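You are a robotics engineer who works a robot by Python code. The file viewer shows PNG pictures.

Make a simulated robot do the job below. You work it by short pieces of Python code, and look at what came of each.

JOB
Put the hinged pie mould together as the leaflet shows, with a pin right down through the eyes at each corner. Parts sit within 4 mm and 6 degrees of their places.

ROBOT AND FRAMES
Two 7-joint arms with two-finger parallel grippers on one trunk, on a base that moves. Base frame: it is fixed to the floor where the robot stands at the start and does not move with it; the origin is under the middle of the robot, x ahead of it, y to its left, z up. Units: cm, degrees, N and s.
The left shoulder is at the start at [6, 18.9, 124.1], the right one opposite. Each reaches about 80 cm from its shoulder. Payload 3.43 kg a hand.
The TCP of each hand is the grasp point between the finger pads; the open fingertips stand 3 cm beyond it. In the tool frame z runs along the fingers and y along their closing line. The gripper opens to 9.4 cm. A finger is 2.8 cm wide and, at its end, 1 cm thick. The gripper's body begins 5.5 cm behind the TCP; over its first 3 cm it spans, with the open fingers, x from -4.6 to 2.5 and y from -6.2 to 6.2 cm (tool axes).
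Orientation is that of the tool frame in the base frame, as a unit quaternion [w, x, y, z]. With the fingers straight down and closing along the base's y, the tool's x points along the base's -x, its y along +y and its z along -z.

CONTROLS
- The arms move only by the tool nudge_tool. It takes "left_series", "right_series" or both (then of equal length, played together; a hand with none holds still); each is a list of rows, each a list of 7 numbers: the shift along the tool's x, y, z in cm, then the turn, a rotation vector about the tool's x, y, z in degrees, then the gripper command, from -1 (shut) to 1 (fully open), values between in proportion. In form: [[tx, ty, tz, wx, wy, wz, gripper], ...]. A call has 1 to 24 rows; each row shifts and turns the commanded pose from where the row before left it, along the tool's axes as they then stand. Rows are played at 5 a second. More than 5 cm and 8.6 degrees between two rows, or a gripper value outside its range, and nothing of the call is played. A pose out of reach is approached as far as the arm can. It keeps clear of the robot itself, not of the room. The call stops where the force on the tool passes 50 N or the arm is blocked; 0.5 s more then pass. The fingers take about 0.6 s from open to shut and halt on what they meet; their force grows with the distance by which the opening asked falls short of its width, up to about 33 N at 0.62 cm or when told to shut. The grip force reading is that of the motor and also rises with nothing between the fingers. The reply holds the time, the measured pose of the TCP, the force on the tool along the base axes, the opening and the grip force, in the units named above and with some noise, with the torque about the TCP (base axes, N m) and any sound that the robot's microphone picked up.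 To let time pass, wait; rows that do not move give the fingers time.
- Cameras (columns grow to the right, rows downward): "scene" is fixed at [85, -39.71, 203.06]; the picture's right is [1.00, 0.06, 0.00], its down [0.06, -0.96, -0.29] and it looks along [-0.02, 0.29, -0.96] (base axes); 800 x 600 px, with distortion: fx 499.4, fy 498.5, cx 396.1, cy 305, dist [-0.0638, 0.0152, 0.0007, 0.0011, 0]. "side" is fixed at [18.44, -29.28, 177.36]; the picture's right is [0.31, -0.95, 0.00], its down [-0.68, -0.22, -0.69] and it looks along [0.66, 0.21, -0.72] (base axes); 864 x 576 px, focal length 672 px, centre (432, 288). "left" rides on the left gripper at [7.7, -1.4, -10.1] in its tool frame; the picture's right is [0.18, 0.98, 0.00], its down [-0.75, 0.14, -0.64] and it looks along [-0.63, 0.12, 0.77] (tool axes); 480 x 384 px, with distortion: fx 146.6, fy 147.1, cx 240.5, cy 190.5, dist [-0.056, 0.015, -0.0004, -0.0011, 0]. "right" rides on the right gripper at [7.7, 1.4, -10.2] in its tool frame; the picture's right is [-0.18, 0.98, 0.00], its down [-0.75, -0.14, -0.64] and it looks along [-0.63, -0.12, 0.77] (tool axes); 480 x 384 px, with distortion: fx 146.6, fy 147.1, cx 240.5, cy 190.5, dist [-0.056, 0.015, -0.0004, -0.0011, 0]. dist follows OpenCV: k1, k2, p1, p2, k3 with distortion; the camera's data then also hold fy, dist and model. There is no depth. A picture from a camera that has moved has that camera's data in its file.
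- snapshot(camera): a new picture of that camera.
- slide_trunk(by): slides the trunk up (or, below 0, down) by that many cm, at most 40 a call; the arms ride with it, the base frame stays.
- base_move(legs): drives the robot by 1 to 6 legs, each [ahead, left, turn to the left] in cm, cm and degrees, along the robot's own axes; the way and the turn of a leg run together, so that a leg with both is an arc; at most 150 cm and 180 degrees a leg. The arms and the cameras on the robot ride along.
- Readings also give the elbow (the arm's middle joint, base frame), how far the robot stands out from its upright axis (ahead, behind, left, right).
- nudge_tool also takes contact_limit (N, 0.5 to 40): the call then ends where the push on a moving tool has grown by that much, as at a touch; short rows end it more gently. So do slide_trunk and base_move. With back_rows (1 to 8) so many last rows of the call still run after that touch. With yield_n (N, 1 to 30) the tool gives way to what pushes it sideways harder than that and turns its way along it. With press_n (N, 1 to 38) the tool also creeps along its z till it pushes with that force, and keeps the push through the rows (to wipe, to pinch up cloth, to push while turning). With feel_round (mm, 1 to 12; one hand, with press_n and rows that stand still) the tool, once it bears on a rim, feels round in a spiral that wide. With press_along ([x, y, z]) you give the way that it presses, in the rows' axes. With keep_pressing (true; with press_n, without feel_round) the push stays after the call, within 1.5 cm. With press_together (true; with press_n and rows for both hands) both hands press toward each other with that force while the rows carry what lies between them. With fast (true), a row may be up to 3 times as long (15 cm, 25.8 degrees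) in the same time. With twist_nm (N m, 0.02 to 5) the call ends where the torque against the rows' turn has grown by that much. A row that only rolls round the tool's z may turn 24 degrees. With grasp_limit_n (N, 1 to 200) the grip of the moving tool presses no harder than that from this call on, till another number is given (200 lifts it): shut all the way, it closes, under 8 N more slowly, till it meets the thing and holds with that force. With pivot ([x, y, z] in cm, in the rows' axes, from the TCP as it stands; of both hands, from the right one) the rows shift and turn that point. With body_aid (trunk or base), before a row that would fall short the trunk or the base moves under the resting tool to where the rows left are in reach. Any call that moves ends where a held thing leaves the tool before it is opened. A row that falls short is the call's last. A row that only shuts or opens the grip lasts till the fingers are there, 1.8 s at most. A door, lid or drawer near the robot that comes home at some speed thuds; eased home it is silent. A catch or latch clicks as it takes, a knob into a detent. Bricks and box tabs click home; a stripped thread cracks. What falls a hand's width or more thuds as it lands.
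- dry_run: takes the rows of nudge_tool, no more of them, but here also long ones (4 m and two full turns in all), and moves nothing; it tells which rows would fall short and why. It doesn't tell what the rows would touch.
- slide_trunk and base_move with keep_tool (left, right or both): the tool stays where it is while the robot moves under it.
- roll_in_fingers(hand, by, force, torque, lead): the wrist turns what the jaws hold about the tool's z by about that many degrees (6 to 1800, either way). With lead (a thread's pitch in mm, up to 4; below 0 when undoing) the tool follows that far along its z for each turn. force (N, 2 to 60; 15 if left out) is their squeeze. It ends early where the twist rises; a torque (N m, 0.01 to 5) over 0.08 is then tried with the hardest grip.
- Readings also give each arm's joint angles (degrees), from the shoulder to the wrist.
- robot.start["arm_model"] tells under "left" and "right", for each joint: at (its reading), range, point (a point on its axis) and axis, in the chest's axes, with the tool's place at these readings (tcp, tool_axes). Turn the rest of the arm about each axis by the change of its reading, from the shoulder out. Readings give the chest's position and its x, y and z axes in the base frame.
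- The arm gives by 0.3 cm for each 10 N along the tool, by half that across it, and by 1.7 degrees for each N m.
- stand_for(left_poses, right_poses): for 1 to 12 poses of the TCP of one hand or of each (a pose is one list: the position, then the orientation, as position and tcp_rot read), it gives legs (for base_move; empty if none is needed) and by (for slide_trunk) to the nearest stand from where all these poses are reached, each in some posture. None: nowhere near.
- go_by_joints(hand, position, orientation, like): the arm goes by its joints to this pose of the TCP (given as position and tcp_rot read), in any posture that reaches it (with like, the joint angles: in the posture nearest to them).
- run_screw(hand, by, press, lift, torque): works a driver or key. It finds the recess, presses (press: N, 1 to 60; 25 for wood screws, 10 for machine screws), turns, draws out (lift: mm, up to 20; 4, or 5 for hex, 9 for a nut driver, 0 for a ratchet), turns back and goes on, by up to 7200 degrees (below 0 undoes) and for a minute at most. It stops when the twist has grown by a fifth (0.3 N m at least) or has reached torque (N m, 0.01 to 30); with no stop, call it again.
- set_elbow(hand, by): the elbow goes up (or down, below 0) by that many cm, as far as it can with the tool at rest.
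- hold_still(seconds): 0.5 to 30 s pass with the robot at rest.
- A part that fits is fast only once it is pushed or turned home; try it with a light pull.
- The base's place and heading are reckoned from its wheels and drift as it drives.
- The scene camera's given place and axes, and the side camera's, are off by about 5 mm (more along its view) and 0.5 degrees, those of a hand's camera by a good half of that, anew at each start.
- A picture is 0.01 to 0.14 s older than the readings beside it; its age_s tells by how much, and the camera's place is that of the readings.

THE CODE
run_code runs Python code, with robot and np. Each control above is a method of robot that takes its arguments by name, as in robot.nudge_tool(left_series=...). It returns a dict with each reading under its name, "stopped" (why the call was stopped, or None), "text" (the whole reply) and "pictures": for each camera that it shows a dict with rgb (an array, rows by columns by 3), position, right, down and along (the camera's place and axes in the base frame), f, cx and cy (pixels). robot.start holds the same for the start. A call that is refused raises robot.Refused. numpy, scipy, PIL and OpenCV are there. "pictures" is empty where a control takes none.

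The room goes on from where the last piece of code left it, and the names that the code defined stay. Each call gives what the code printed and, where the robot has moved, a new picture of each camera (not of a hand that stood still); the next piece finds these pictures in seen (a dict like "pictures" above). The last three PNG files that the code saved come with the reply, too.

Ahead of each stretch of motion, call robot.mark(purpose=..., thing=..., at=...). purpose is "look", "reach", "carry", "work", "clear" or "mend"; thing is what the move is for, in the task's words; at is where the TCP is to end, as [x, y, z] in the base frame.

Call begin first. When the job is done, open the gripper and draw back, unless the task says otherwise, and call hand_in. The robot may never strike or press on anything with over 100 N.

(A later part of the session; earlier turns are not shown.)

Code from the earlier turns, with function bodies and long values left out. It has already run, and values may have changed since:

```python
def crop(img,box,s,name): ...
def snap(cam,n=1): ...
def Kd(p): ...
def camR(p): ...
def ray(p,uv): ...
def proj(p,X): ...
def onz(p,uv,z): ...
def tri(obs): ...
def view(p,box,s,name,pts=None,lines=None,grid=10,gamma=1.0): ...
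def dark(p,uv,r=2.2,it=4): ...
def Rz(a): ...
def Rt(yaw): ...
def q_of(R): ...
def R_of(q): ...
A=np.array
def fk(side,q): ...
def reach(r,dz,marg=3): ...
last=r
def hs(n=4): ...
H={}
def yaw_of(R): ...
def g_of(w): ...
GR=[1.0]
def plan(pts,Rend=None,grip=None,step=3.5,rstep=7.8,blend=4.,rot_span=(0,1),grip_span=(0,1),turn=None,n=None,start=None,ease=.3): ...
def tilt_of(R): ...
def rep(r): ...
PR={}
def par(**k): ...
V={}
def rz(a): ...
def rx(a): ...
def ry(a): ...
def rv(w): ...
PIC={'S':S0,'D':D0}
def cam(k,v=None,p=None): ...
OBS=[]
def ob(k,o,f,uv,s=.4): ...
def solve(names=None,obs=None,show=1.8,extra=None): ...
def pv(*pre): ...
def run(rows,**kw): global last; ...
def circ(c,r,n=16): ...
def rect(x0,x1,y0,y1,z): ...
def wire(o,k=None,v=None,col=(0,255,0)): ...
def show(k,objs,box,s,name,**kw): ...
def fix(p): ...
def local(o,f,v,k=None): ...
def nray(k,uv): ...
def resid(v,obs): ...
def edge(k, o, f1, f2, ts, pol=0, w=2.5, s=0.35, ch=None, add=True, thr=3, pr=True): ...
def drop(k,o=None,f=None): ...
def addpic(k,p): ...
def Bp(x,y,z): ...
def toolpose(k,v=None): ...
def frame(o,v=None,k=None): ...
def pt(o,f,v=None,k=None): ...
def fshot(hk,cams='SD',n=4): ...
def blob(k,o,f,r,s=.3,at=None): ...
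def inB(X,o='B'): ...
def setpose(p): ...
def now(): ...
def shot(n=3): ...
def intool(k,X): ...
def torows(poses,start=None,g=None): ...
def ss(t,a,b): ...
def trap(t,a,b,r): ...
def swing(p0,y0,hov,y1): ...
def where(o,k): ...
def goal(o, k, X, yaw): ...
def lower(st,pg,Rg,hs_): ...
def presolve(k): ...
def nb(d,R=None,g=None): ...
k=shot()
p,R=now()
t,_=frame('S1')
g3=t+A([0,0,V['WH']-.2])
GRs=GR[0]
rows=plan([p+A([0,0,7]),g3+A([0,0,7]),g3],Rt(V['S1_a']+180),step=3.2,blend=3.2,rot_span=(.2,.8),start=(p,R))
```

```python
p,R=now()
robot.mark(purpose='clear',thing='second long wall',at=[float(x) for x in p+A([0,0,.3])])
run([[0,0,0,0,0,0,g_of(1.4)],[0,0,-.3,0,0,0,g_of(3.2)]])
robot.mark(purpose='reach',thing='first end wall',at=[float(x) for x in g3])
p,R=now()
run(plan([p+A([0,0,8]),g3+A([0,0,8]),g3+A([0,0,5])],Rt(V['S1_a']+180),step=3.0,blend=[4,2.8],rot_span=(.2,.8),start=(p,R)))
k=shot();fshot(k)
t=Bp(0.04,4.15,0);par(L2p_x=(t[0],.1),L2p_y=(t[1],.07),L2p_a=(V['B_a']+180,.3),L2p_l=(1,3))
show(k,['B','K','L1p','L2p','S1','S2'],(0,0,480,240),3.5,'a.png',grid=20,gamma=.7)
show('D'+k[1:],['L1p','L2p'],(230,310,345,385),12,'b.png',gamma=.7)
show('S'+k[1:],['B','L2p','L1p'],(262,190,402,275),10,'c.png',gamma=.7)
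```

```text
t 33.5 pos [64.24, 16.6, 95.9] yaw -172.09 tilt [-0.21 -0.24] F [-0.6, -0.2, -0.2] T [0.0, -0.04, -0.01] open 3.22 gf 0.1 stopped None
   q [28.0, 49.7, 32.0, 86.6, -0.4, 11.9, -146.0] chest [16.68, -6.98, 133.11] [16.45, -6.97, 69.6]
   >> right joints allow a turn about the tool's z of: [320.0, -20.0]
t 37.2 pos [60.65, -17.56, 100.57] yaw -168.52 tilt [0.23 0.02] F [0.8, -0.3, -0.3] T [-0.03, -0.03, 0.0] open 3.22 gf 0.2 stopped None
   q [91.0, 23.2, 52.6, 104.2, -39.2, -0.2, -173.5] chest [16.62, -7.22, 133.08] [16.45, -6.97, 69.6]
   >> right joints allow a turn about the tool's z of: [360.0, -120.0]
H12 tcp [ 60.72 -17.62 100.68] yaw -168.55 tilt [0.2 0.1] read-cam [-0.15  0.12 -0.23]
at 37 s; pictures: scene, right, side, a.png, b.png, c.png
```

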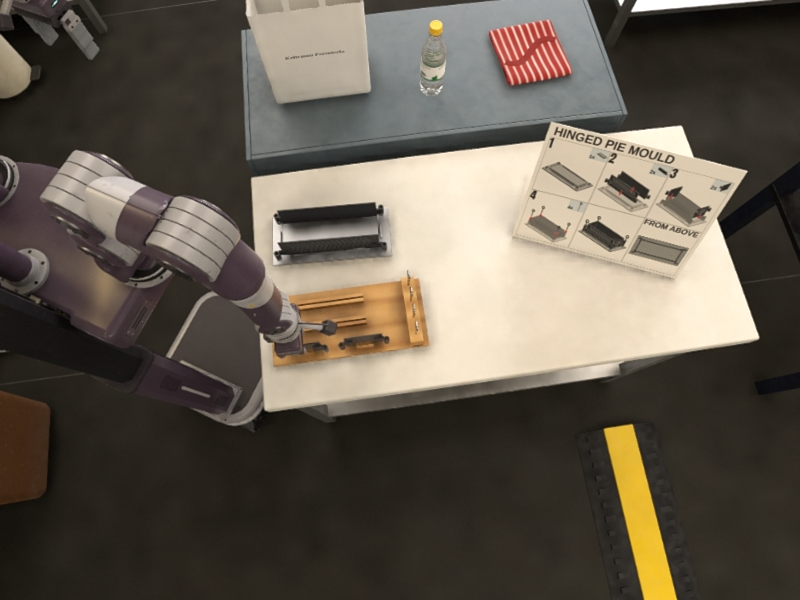

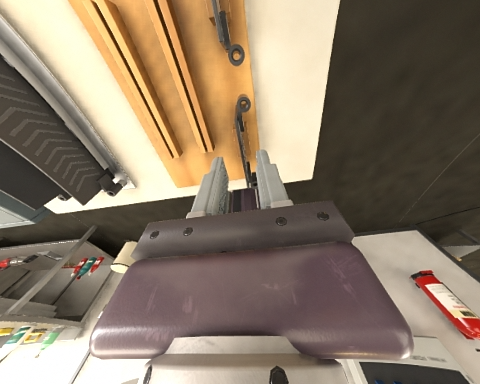

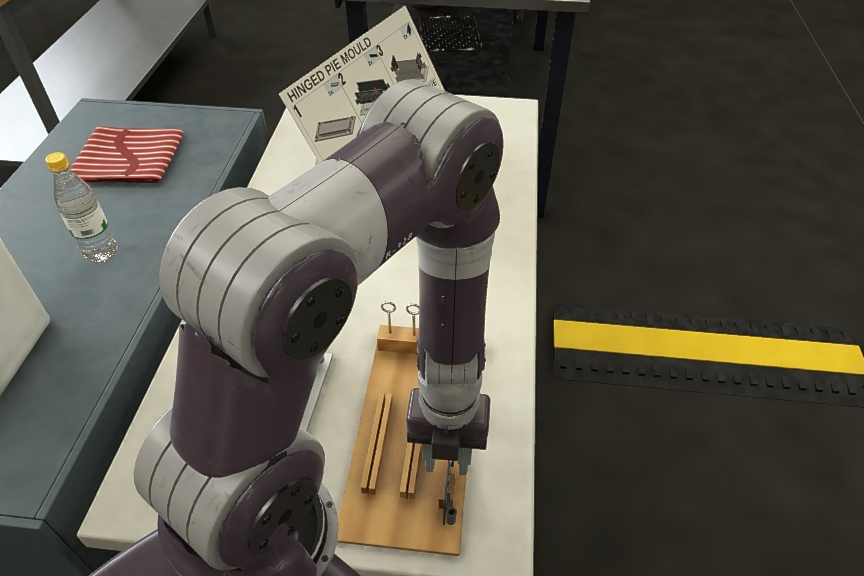

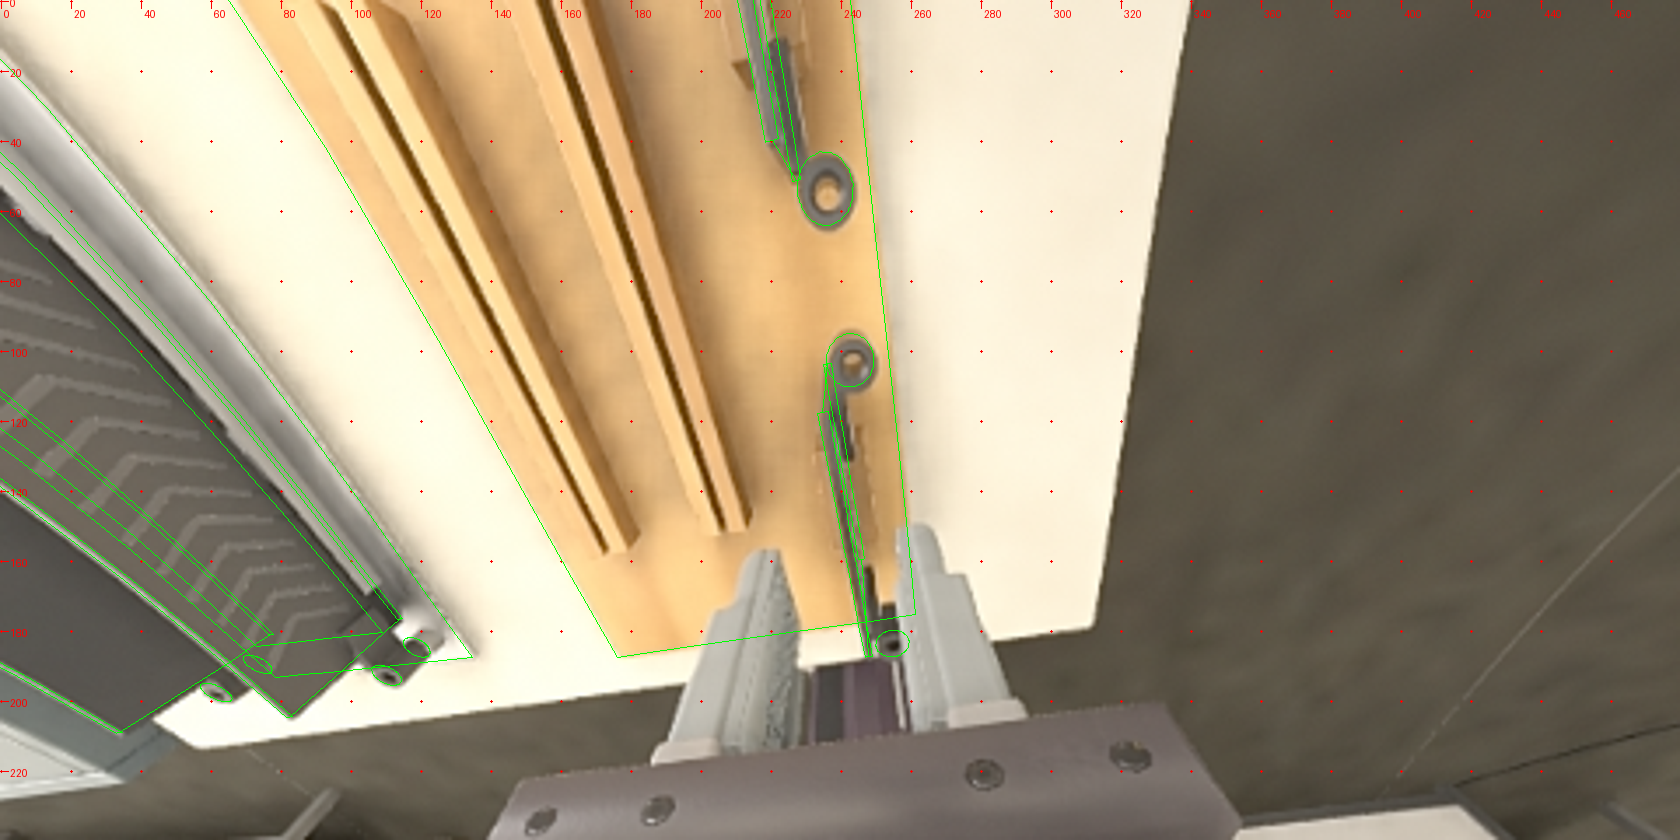

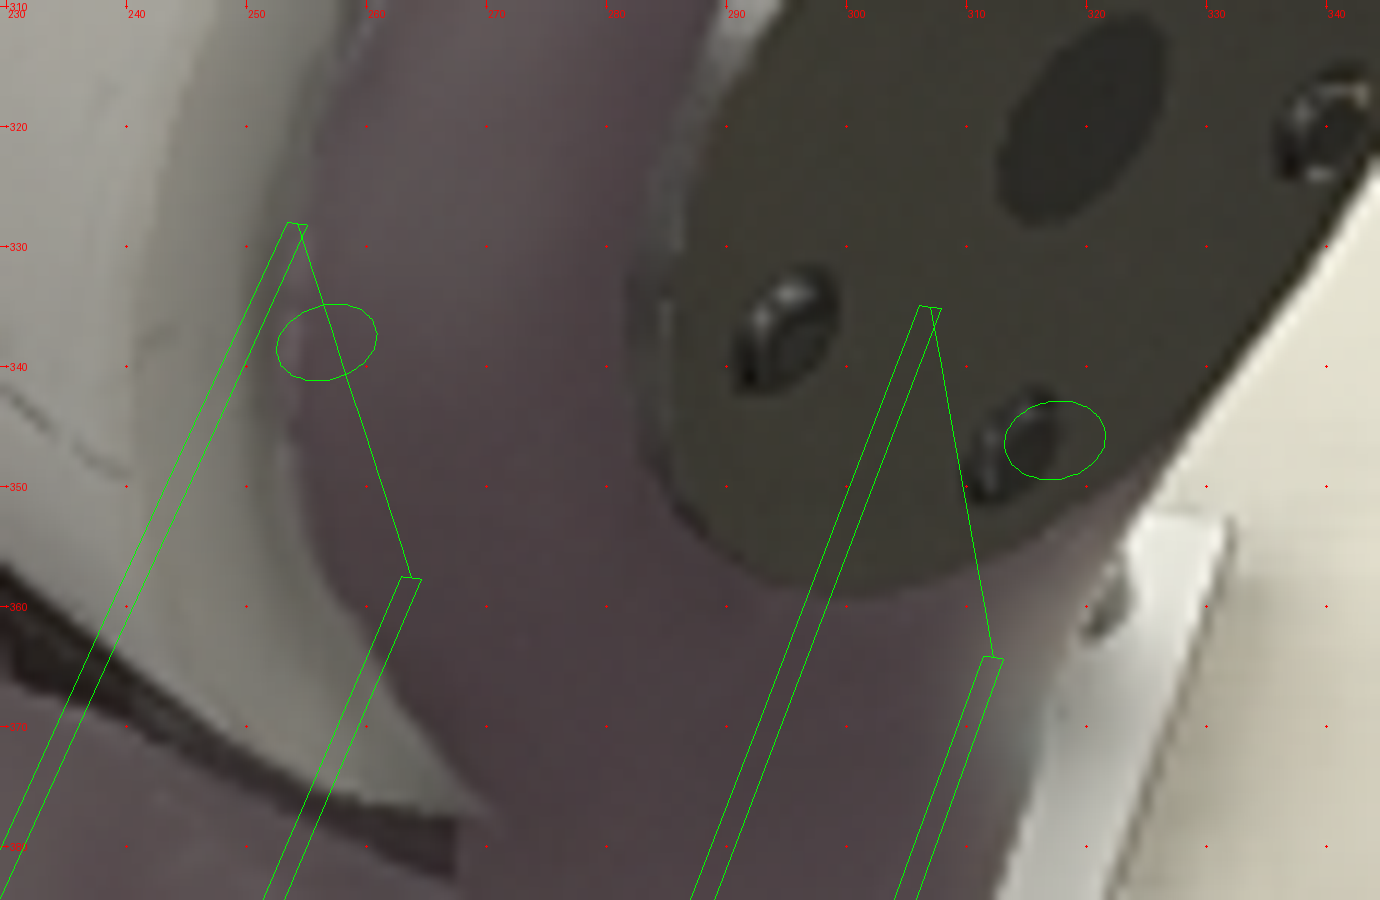

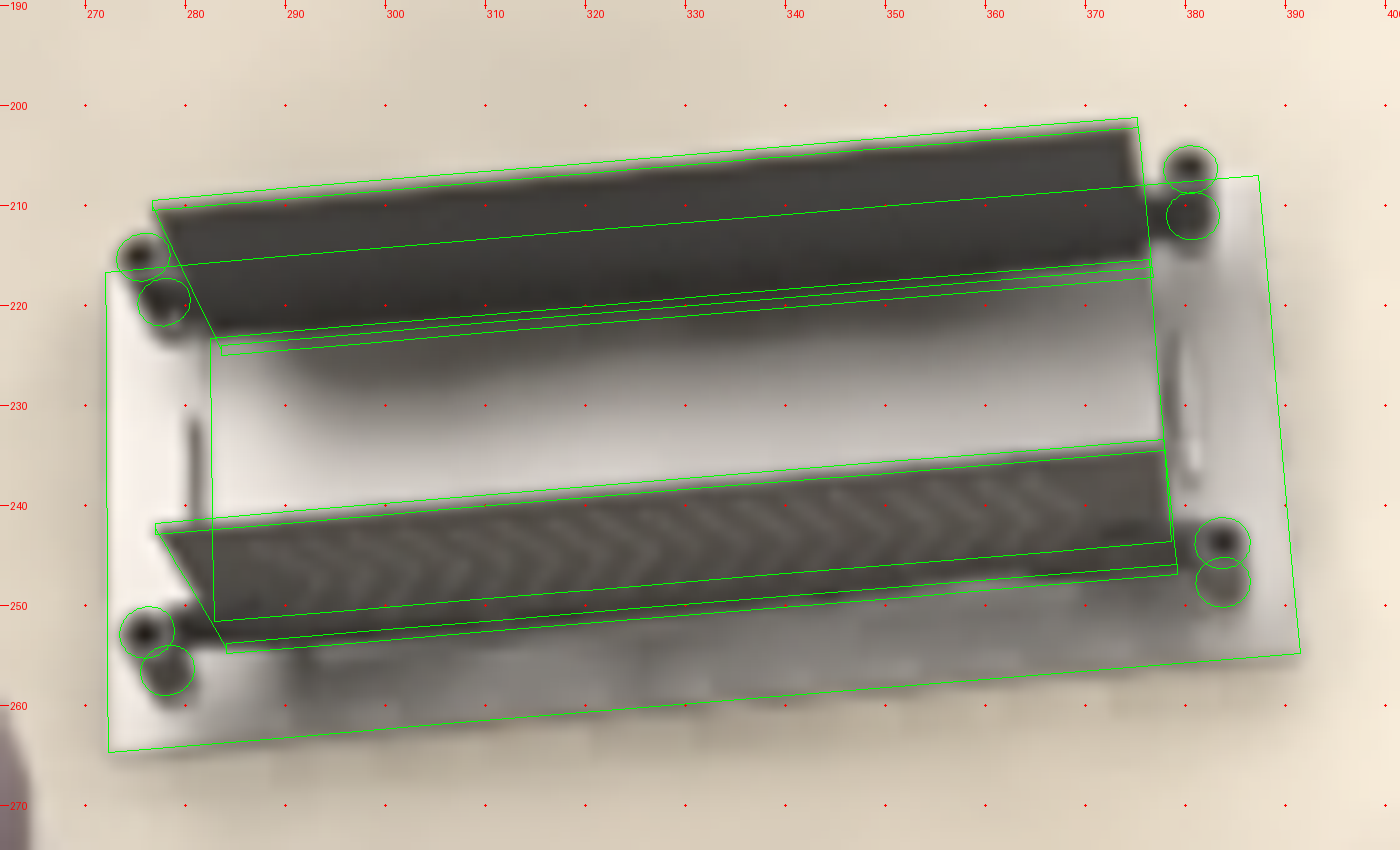

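```python
view(H[12],(200,0,270,200),7,'a.png',gamma=.7)
view(H[12],(20,160,150,220),12,'b.png',gamma=.6)
```

```text
at 37 s; pictures: a.png, b.png
```

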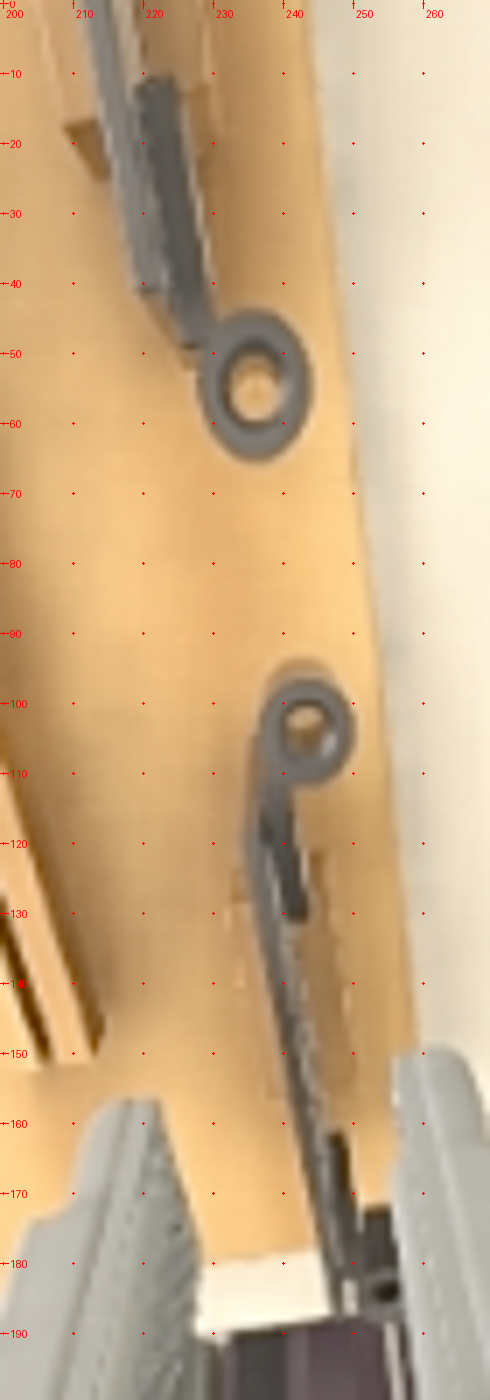

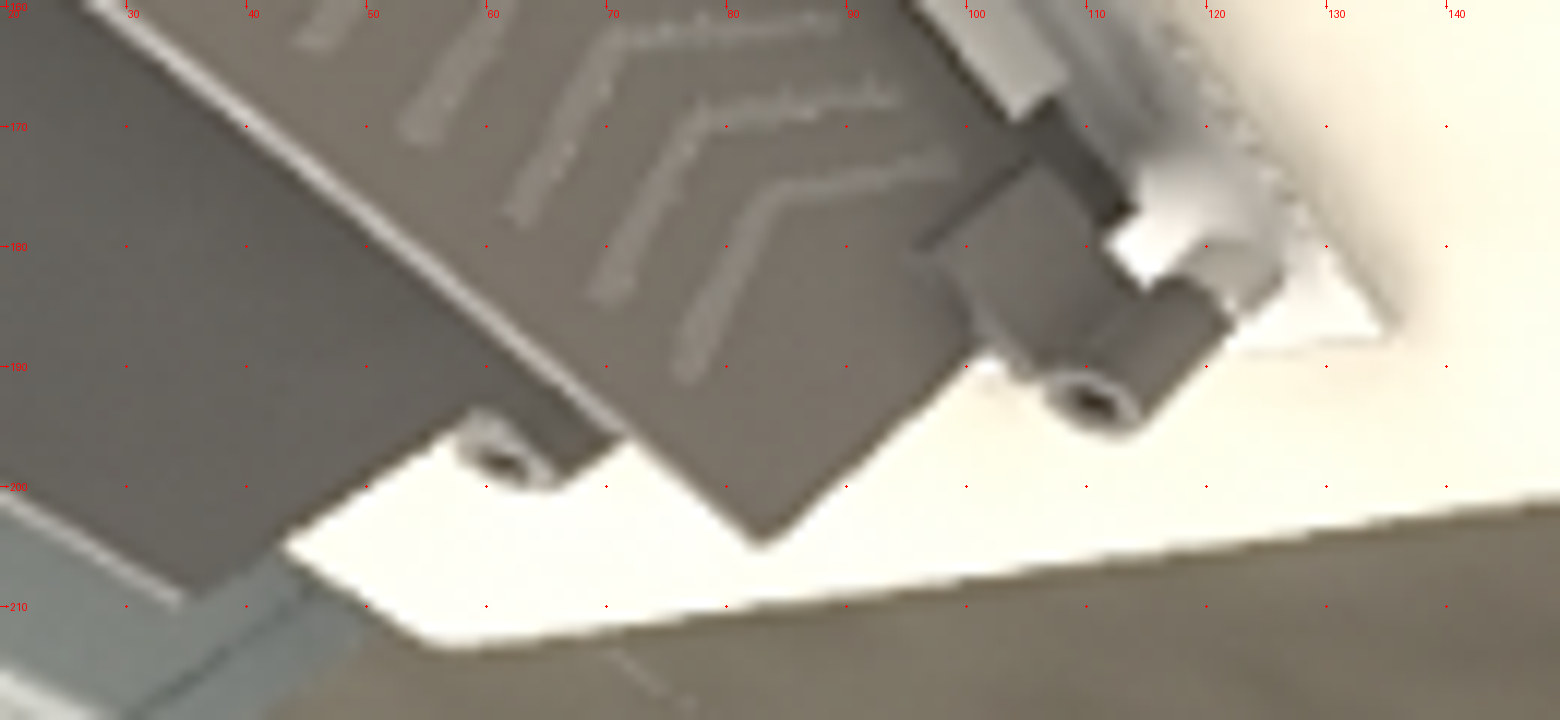

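```python
for o,f,a,s in [('S2',('eye',-1),(235.9,54.8),.3),('S1',('eye',1),(243.3,103.9),.3),('S1',('eye',-1),(254.6,183.8),.3),('L1p',('eye',-1),(110.6,192.9),.4),('L2p',('eye',1),(61.7,197.9),.5),('L1p',('top',-1),(83,205.5),.6),('L2p',('top',1),(34.7,209.8),.6),('B',('plate',-1,-1),(135.6,187.3),.6),('B',('lr',-1,-1,1,1),(104.3,169.8),.5),('S2',('top',-1),(220.5,40.8),.6)]: ob('H12',o,f,a,s)
blob('S12','L2p',('eye',-1),1.6);blob('S12','L2p',('eye',1),1.6)
presolve('H12');edge('H12','S1',('top',-1,1),('top',1,1),[.2,.5,.8],-1,ch=(1,0,0));edge('H12','S2',('top',-1,1),('top',1,1),[.05,.15],-1,ch=(1,0,0))
solve(show=2.5);where('L2p',None);where('L1p',None)
st=toolpose('H12');g3=pt('S1',('top',0))-A([0,0,.2]);print(g3,st[0])
run(plan([g3],Rt(V['S1_a']+180),step=2,start=st))
k=shot()
for f in [('top',-1),('top',0),('top',1),('bot',0)]: print(f,intool(k,pt('S1',f)))
show(k,['S1','S2'],(190,0,290,220),6,'a.png',gamma=.7)
```

```text
S12 L2p ('eye', -1) [380.46 206.27] [-0.11 -0.18]
S12 L2p ('eye', 1) [275.44 215.17] [-0.38 -0.05]
rms 0.7148442047900332
H12 S1 ('top', -1, 1) ('top', 1, 1) [-0.1, -0.2, -0.1]
H12 S2 ('top', -1, 1) ('top', 1, 1) [0.5, 0.8]
rms 0.5190318420183754
   ('H1', 'B', ('lr', -1, 1, 0, 1)) [-0.3   1.01]
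   ('H3', 'B', ('line', ('floor', -1, -1), ('floor', 1, -1))) [-0.9  0. ]
   ('H4', 'L1h', ('line', ('top', -1, -1), ('top', 1, -1))) [0.88 0.  ]
L2p ('bot', -1) [11.94  4.18  0.  ]
L2p ('bot', 1) [-11.94   4.18   0.  ]
L2p ('eye', -1) [13.12  5.14  3.51]
L2p ('eye', 1) [-13.12   5.13   3.51]
L2p ('top', 0) [0.   4.31 7.56]
L1p ('bot', -1) [-11.89  -4.15   0.  ]
L1p ('bot', 1) [12.   -4.16  0.  ]
L1p ('eye', -1) [-13.06  -5.11   3.51]
L1p ('eye', 1) [13.17 -5.13  3.51]
L1p ('top', 0) [ 0.05 -4.3   7.56]
[ 60.78 -17.77  95.92] [ 60.75 -17.6  100.68]
t 38.9 pos [60.89, -17.79, 95.97] yaw -168.52 tilt [ 0.01 -0.11] F [-0.4, 0.1, -0.3] T [0.01, 0.05, -0.01] open 3.22 gf 0.0 stopped None
   q [91.1, 26.2, 65.0, 88.7, -40.1, -0.1, -172.7] chest [16.63, -7.25, 133.08] [16.45, -6.97, 69.6]
   >> right joints allow a turn about the tool's z of: [360.0, -120.0]
H13 tcp [ 60.96 -17.81  95.95] yaw -168.63 tilt [ 0.06 -0.03] read-cam [-0.15  0.04  0.05]
('top', -1) [ 4.43 -0.09  0.18]
('top', 0) [ 0.18 -0.08  0.17]
('top', 1) [-4.08 -0.06  0.17]
('bot', 0) [ 0.18 -0.14 -7.39]
at 39 s; pictures: scene, right, side, a.png
```

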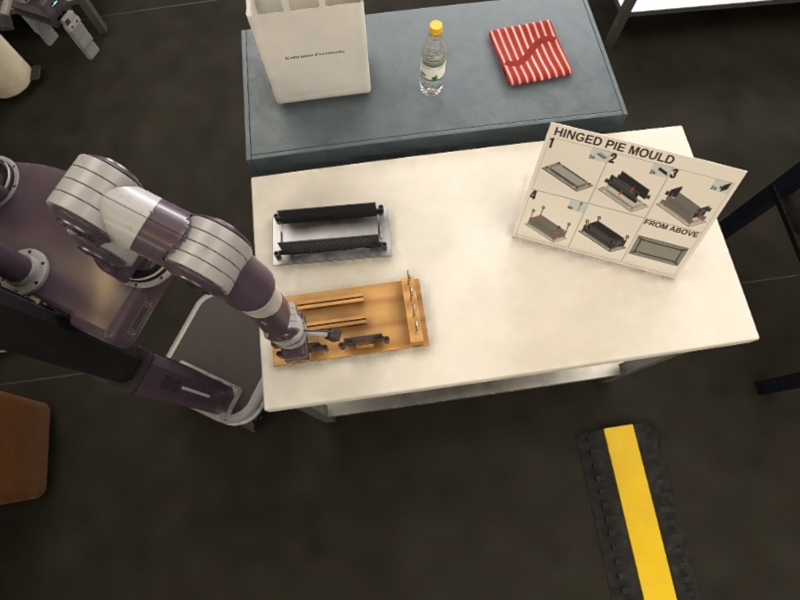

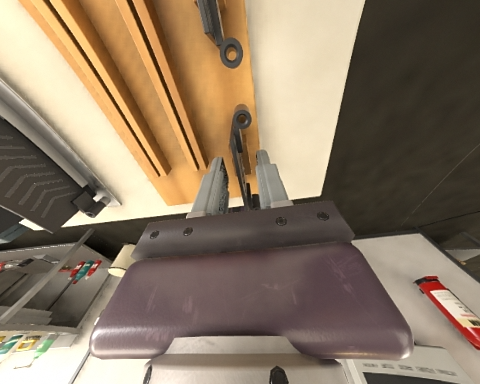

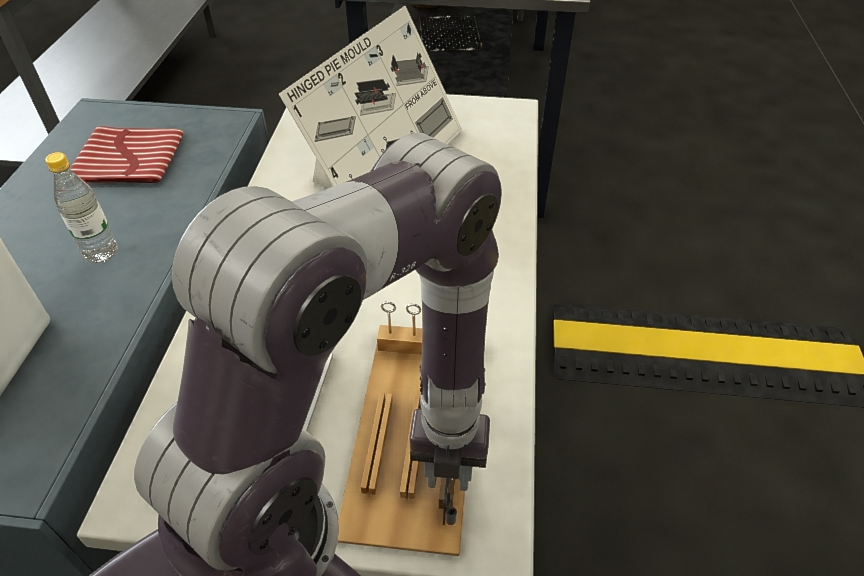

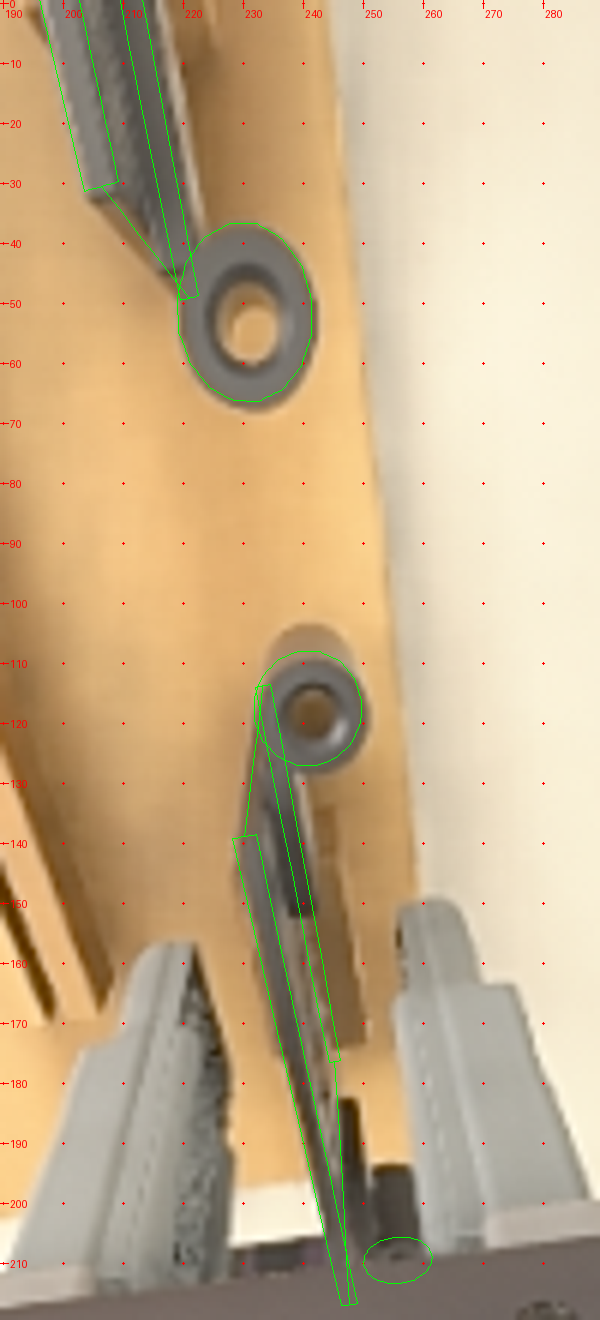

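```python
for o,f,a,s in [('S2',('eye',-1),(231,52.8),.4),('S1',('eye',1),(241.6,118.3),.3),('S2',('top',-1),(206.8,32),.6)]: ob('H13',o,f,a,s)
presolve('H13');edge('H13','S1',('top',-1,1),('top',1,1),[.2,.5,.8],-1,ch=(1,0,0));solve(show=3)
b=intool('H13',pt('S1',('bot',0)));print(b,intool('H13',pt('S1',('top',0))))
run([[0,-.02,0,0,0,0,g_of(1.6)],[0,0,0,0,0,0,-1]])
assert last['right_grip_force']>20 and .3<last['right_opening']<1
XW=V['EX']-V['SO'];print(XW)
fin=Bp(-XW,-b[0],-b[2]);hov=Bp(-XW-.6,-b[0],-b[2]+4.6)
robot.mark(purpose='carry',thing='first end wall',at=[float(x) for x in fin])
p,R=now();up=Bp(-XW-1.2,-b[0],-b[2]+10.3)
rows=plan([p+A([0,0,10]),up,hov],Rt(V['B_a']+90),step=2.6,blend=[5.5,3],rot_span=(.15,.8),start=(p,R));print(len(rows))
dr=robot.dry_run(right_series=rows)['text'];print(dr);assert 'every row' in dr
run(rows)
k=shot();fshot(k,'S')
par(S1h_x=(b[0],.06),S1h_y=(-.02,.07),S1h_z=(b[2],.07),S1h_a=(180,.3),S1h_l=(0,.4),S1h_p=(0,.4))
where('S1h',k)
show(k,['B','S1h','L1p','L2p'],(120,0,360,220),6,'a.png',gamma=.7)
view(PIC[k],(150,60,300,215),9,'b.png',gamma=.6)
show('S'+k[1:],['B','S1h','L1p','L2p'],(245,190,345,275),12,'c.png',gamma=.7)
```

```text
rms 0.598968924314565
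H13 S1 ('top', -1, 1) ('top', 1, 1) [-0.3, -0.1, -2.1]
rms 0.5451488722873064
   ('H13', 'S1', ('line', ('top', -1, 1), ('top', 1, 1))) [-1.75  0.  ]
[ 0.21 -0.12 -7.37] [ 0.21 -0.07  0.19]
t 39.9 pos [60.99, -17.66, 96.02] yaw -168.52 tilt [-0.1  -0.13] F [-0.3, 0.5, 0.0] T [0.03, -0.02, -0.02] open 0.68 gf 33.5 stopped None
   q [90.9, 26.6, 64.4, 89.1, -40.0, 0.0, -172.5] chest [16.63, -7.25, 133.08] [16.45, -6.97, 69.6]
   >> right joints allow a turn about the tool's z of: [360.0, -120.0]
12.186395465362548
20
every row is in reach
t 44.4 pos [50.93, 10.42, 100.48] yaw 97.70 tilt [ 0.33 -0.14] F [-0.4, -0.5, -0.9] T [0.01, 0.01, -0.03] open 0.68 gf 33.2 stopped None
   q [17.5, 29.2, 44.8, 114.3, 1.9, -8.4, -47.3] chest [16.64, -7.16, 133.38] [16.45, -6.97, 69.6]
   >> right joints allow a turn about the tool's z of: [360.0, -120.0]
H14 tcp [ 50.93  10.42 100.53] yaw 97.57 tilt [ 0.3  -0.12] read-cam [ 0.01 -0.   -0.1 ]
S1h ('bot', -1) [-12.88   4.3    4.78]
S1h ('bot', 1) [-12.93  -4.22   4.8 ]
S1h ('eye', -1) [-13.83   5.15  10.67]
S1h ('eye', 1) [-13.9   -5.03  10.7 ]
S1h ('top', 0) [-12.94   0.06  12.36]
at 44 s; pictures: scene, right, side, a.png, b.png, c.png
```

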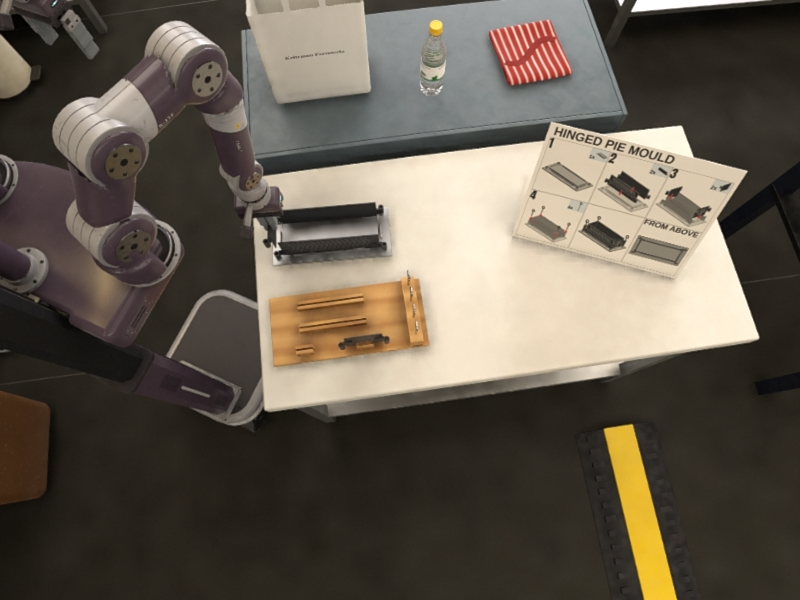

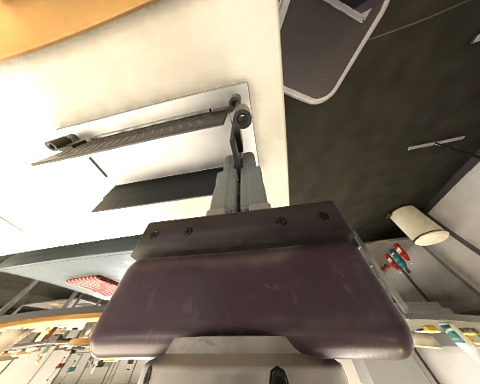

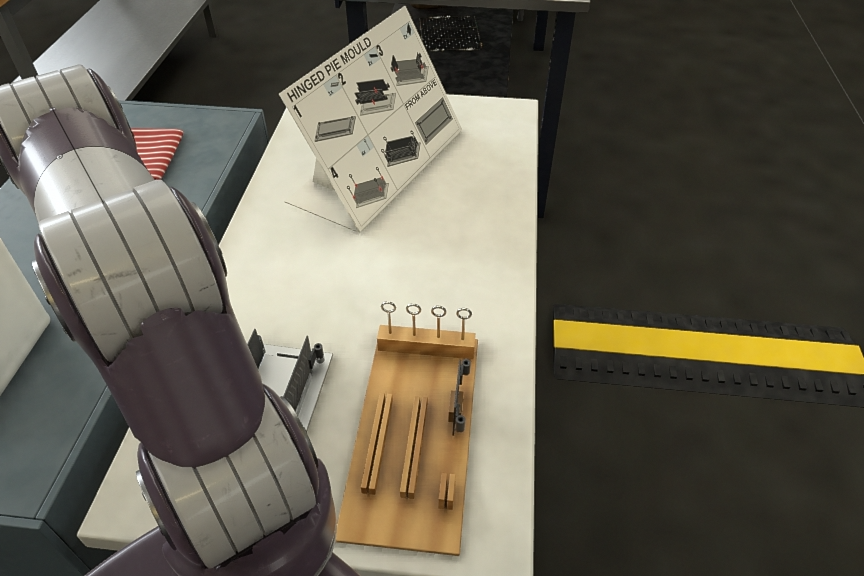

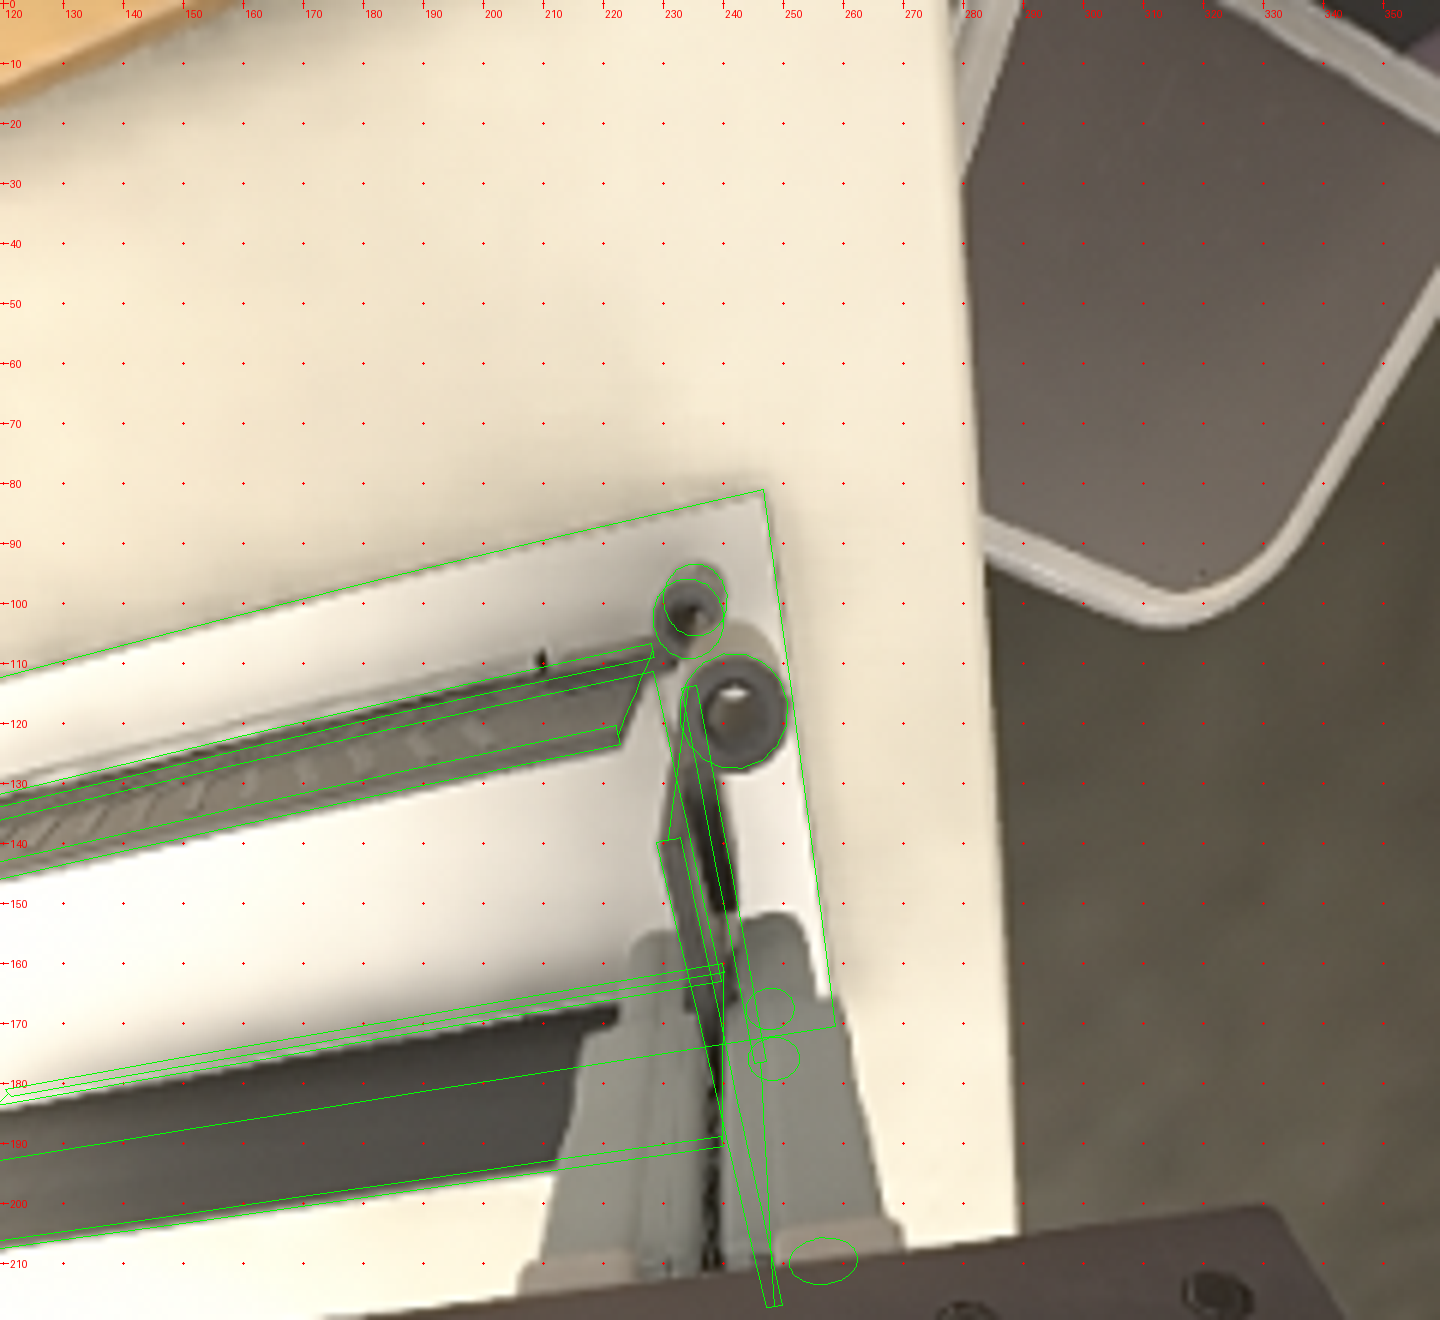

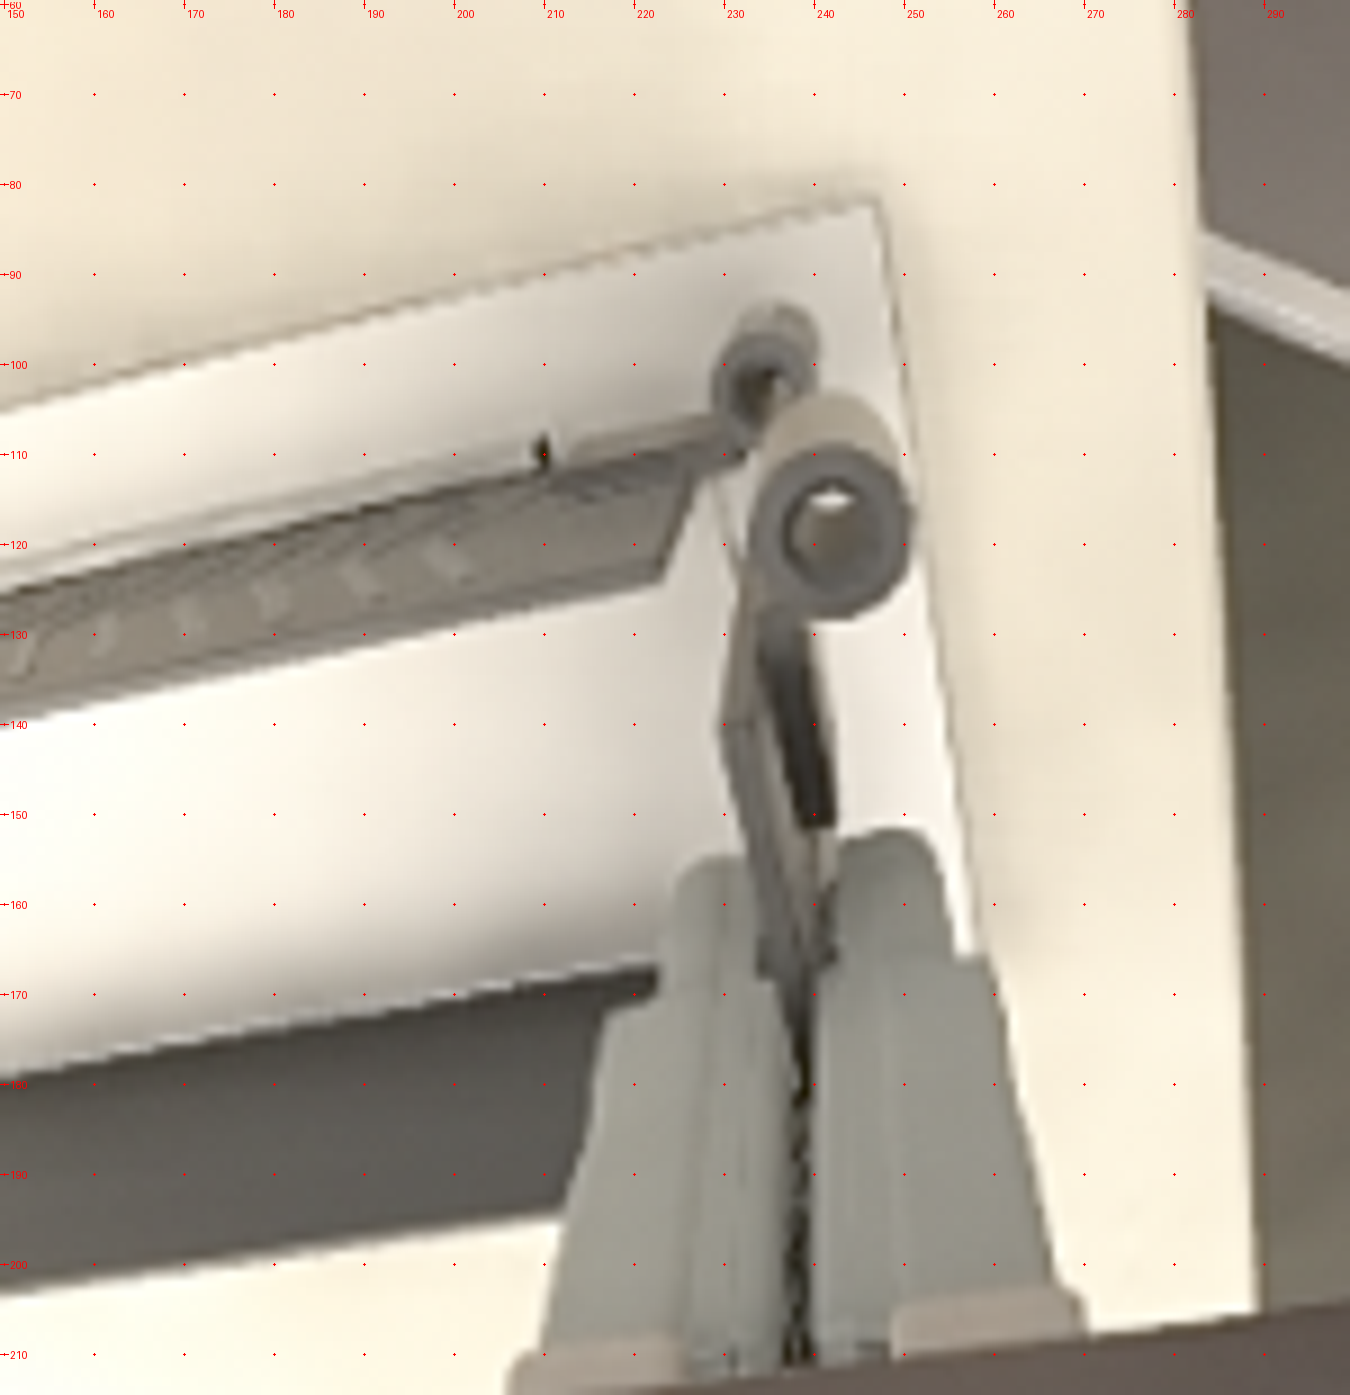

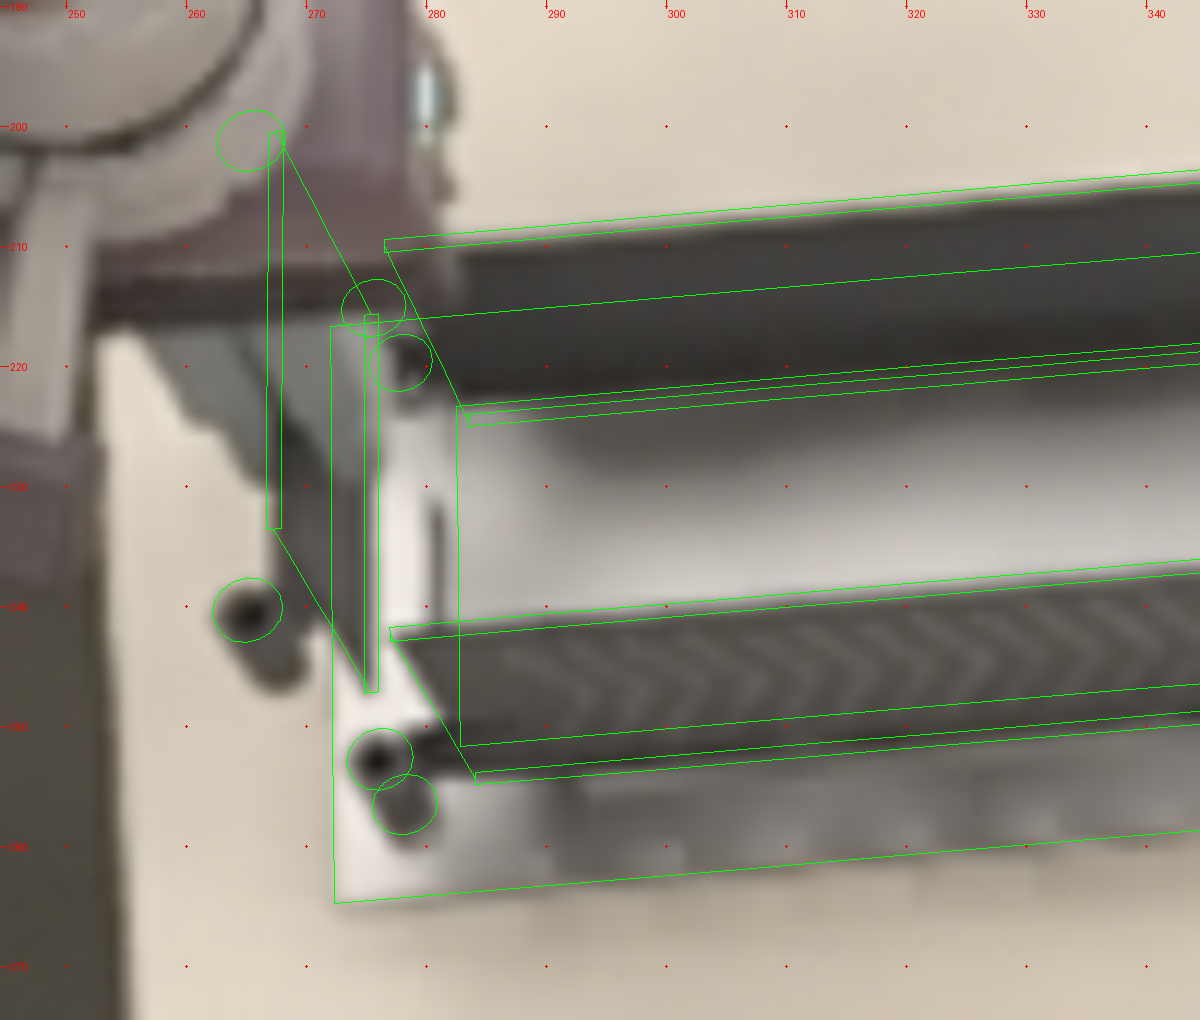

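```python
OBS[:]=[o for o,e in zip(OBS,resid(V,OBS)) if np.abs(e).max()/o[4]<3.5]
for o,f,a,s in [('S1h',('eye',1),(241.9,118.4),.3),('L1p',('eye',-1),(234.2,102.7),.3),('B',('plate',-1,-1),(247.1,81.6),.5),('L1p',('top',-1,1),(223.2,124),.5),('S1h',('top',1,1),(229.2,140.3),.6)]: ob('H14',o,f,a,s)
presolve('H14')
edge('H14','L1p',('top',-1,1),('top',1,1),[.05,.2,.4,.6,.8,.95],1)
edge('H14','L2p',('top',1,-1),('top',-1,-1),[.2,.4,.6,.8,.95],1,s=.5)
edge('H14','B',('floor',-1,1),('floor',1,1),[.2,.4,.6,.8,.95],-1,s=.5)
edge('H14','S1h',('top',1,1),('bot',1,1),[.1,.2,.3],-1)
edge('H14','S1h',('top',1,1),('top',-1,1),[.05,.1],-1)
blob('S14','S1h',('eye',1),1.6,s=.4);blob('H14','L1p',('eye',1),2,s=.5)
solve(show=2.5);where('S1h','H14');where('L1p',None);where('L2p',None);pv('S1h','B_','Hc','E','S','F','G','W')
show('H14',['B','S1h','L1p','L2p'],(20,110,130,220),10,'a.png',gamma=.7)
```

```text
rms 0.5409014091207314
H14 L1p ('top', -1, 1) ('top', 1, 1) [0.8, 0.9, 0.8, 0.9, 0.7, 0.7]
H14 L2p ('top', 1, -1) ('top', -1, -1) [0.2, 0.3, 0.3, 0.4, 0.2]
H14 B ('floor', -1, 1) ('floor', 1, 1) [0.5, 0.6, 0.6, 0.5, 0.6]
H14 S1h ('top', 1, 1) ('bot', 1, 1) [0.2, 0.2, 0.1]
H14 S1h ('top', 1, 1) ('top', -1, 1) [-0.1, -0.0]
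S14 S1h ('eye', 1) [265.43 240.87] [0.26 0.48]
H14 L1p ('eye', 1) [ 51.47 146.29] [-0.32  0.83]
rms 0.510719811279125
   ('H1', 'B', ('lr', -1, 1, 0, 1)) [-0.3  1. ]
   ('H3', 'B', ('line', ('floor', -1, -1), ('floor', 1, -1))) [-0.89  0.  ]
S1h ('bot', -1) [-12.86   4.24   4.72]
S1h ('bot', 1) [-12.93  -4.27   4.76]
S1h ('eye', -1) [-13.81   5.11  10.62]
S1h ('eye', 1) [-13.89  -5.08  10.66]
S1h ('top', 0) [-12.93   0.02  12.31]
L1p ('bot', -1) [-11.89  -4.22   0.  ]
L1p ('bot', 1) [12.01 -4.21  0.  ]
L1p ('eye', -1) [-13.07  -5.16   3.53]
L1p ('eye', 1) [13.18 -5.15  3.53]
L1p ('top', 0) [ 0.06 -4.29  7.57]
L2p ('bot', -1) [11.96  4.18  0.  ]
L2p ('bot', 1) [-11.94   4.17   0.  ]
L2p ('eye', -1) [13.13  5.12  3.53]
L2p ('eye', 1) [-13.12   5.11   3.53]
L2p ('top', 0) [0.01 4.26 7.57]
B_x=63.74(0.02)  B_y=12.37(0.02)  B_a=7.93(0.08)  B_z=88.37(0.06)  EX=13.12(0.02)  EY=5.09(0.01)  FX=11.94(0.02)  FY=3.92(0.01)  WL=11.95(0.02)  SL=4.26(0.02)  WH=7.57(0.03)  EO=0.90(0.02)  SO=0.93(0.01)  WT=0.14(0.00)  S1_x=60.75(0.03)  S1_y=-17.72(0.04)  S1_a=11.07(0.13)  S1_l=0.41(0.26)  S2_x=74.44(0.04)  S2_y=-15.05(0.06)  S2_a=11.22(0.25)  S2_l=0.46(0.45)  Sc0=-0.17(0.37)  Sc1=0.39(0.41)  Sc2=-0.18(0.25)  Sc3=0.62(0.16)  Sc4=-0.66(0.16)  Sc5=-0.08(0.28)  Hc0=-0.07(0.02)  Hc1=0.09(0.05)  Hc2=-0.10(0.05)  Hc3=-0.24(0.06)  Hc4=0.16(0.06)  Hc5=-0.18(0.07)  GW=0.58(0.01)  S1h_x=0.21(0.04)  S1h_y=-0.01(0.04)  S1h_z=-7.38(0.07)  S1h_a=179.99(0.28)  S1h_l=-0.03(0.31)  S1h_p=-0.03(0.32)
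at 44 s; pictures: a.png
```

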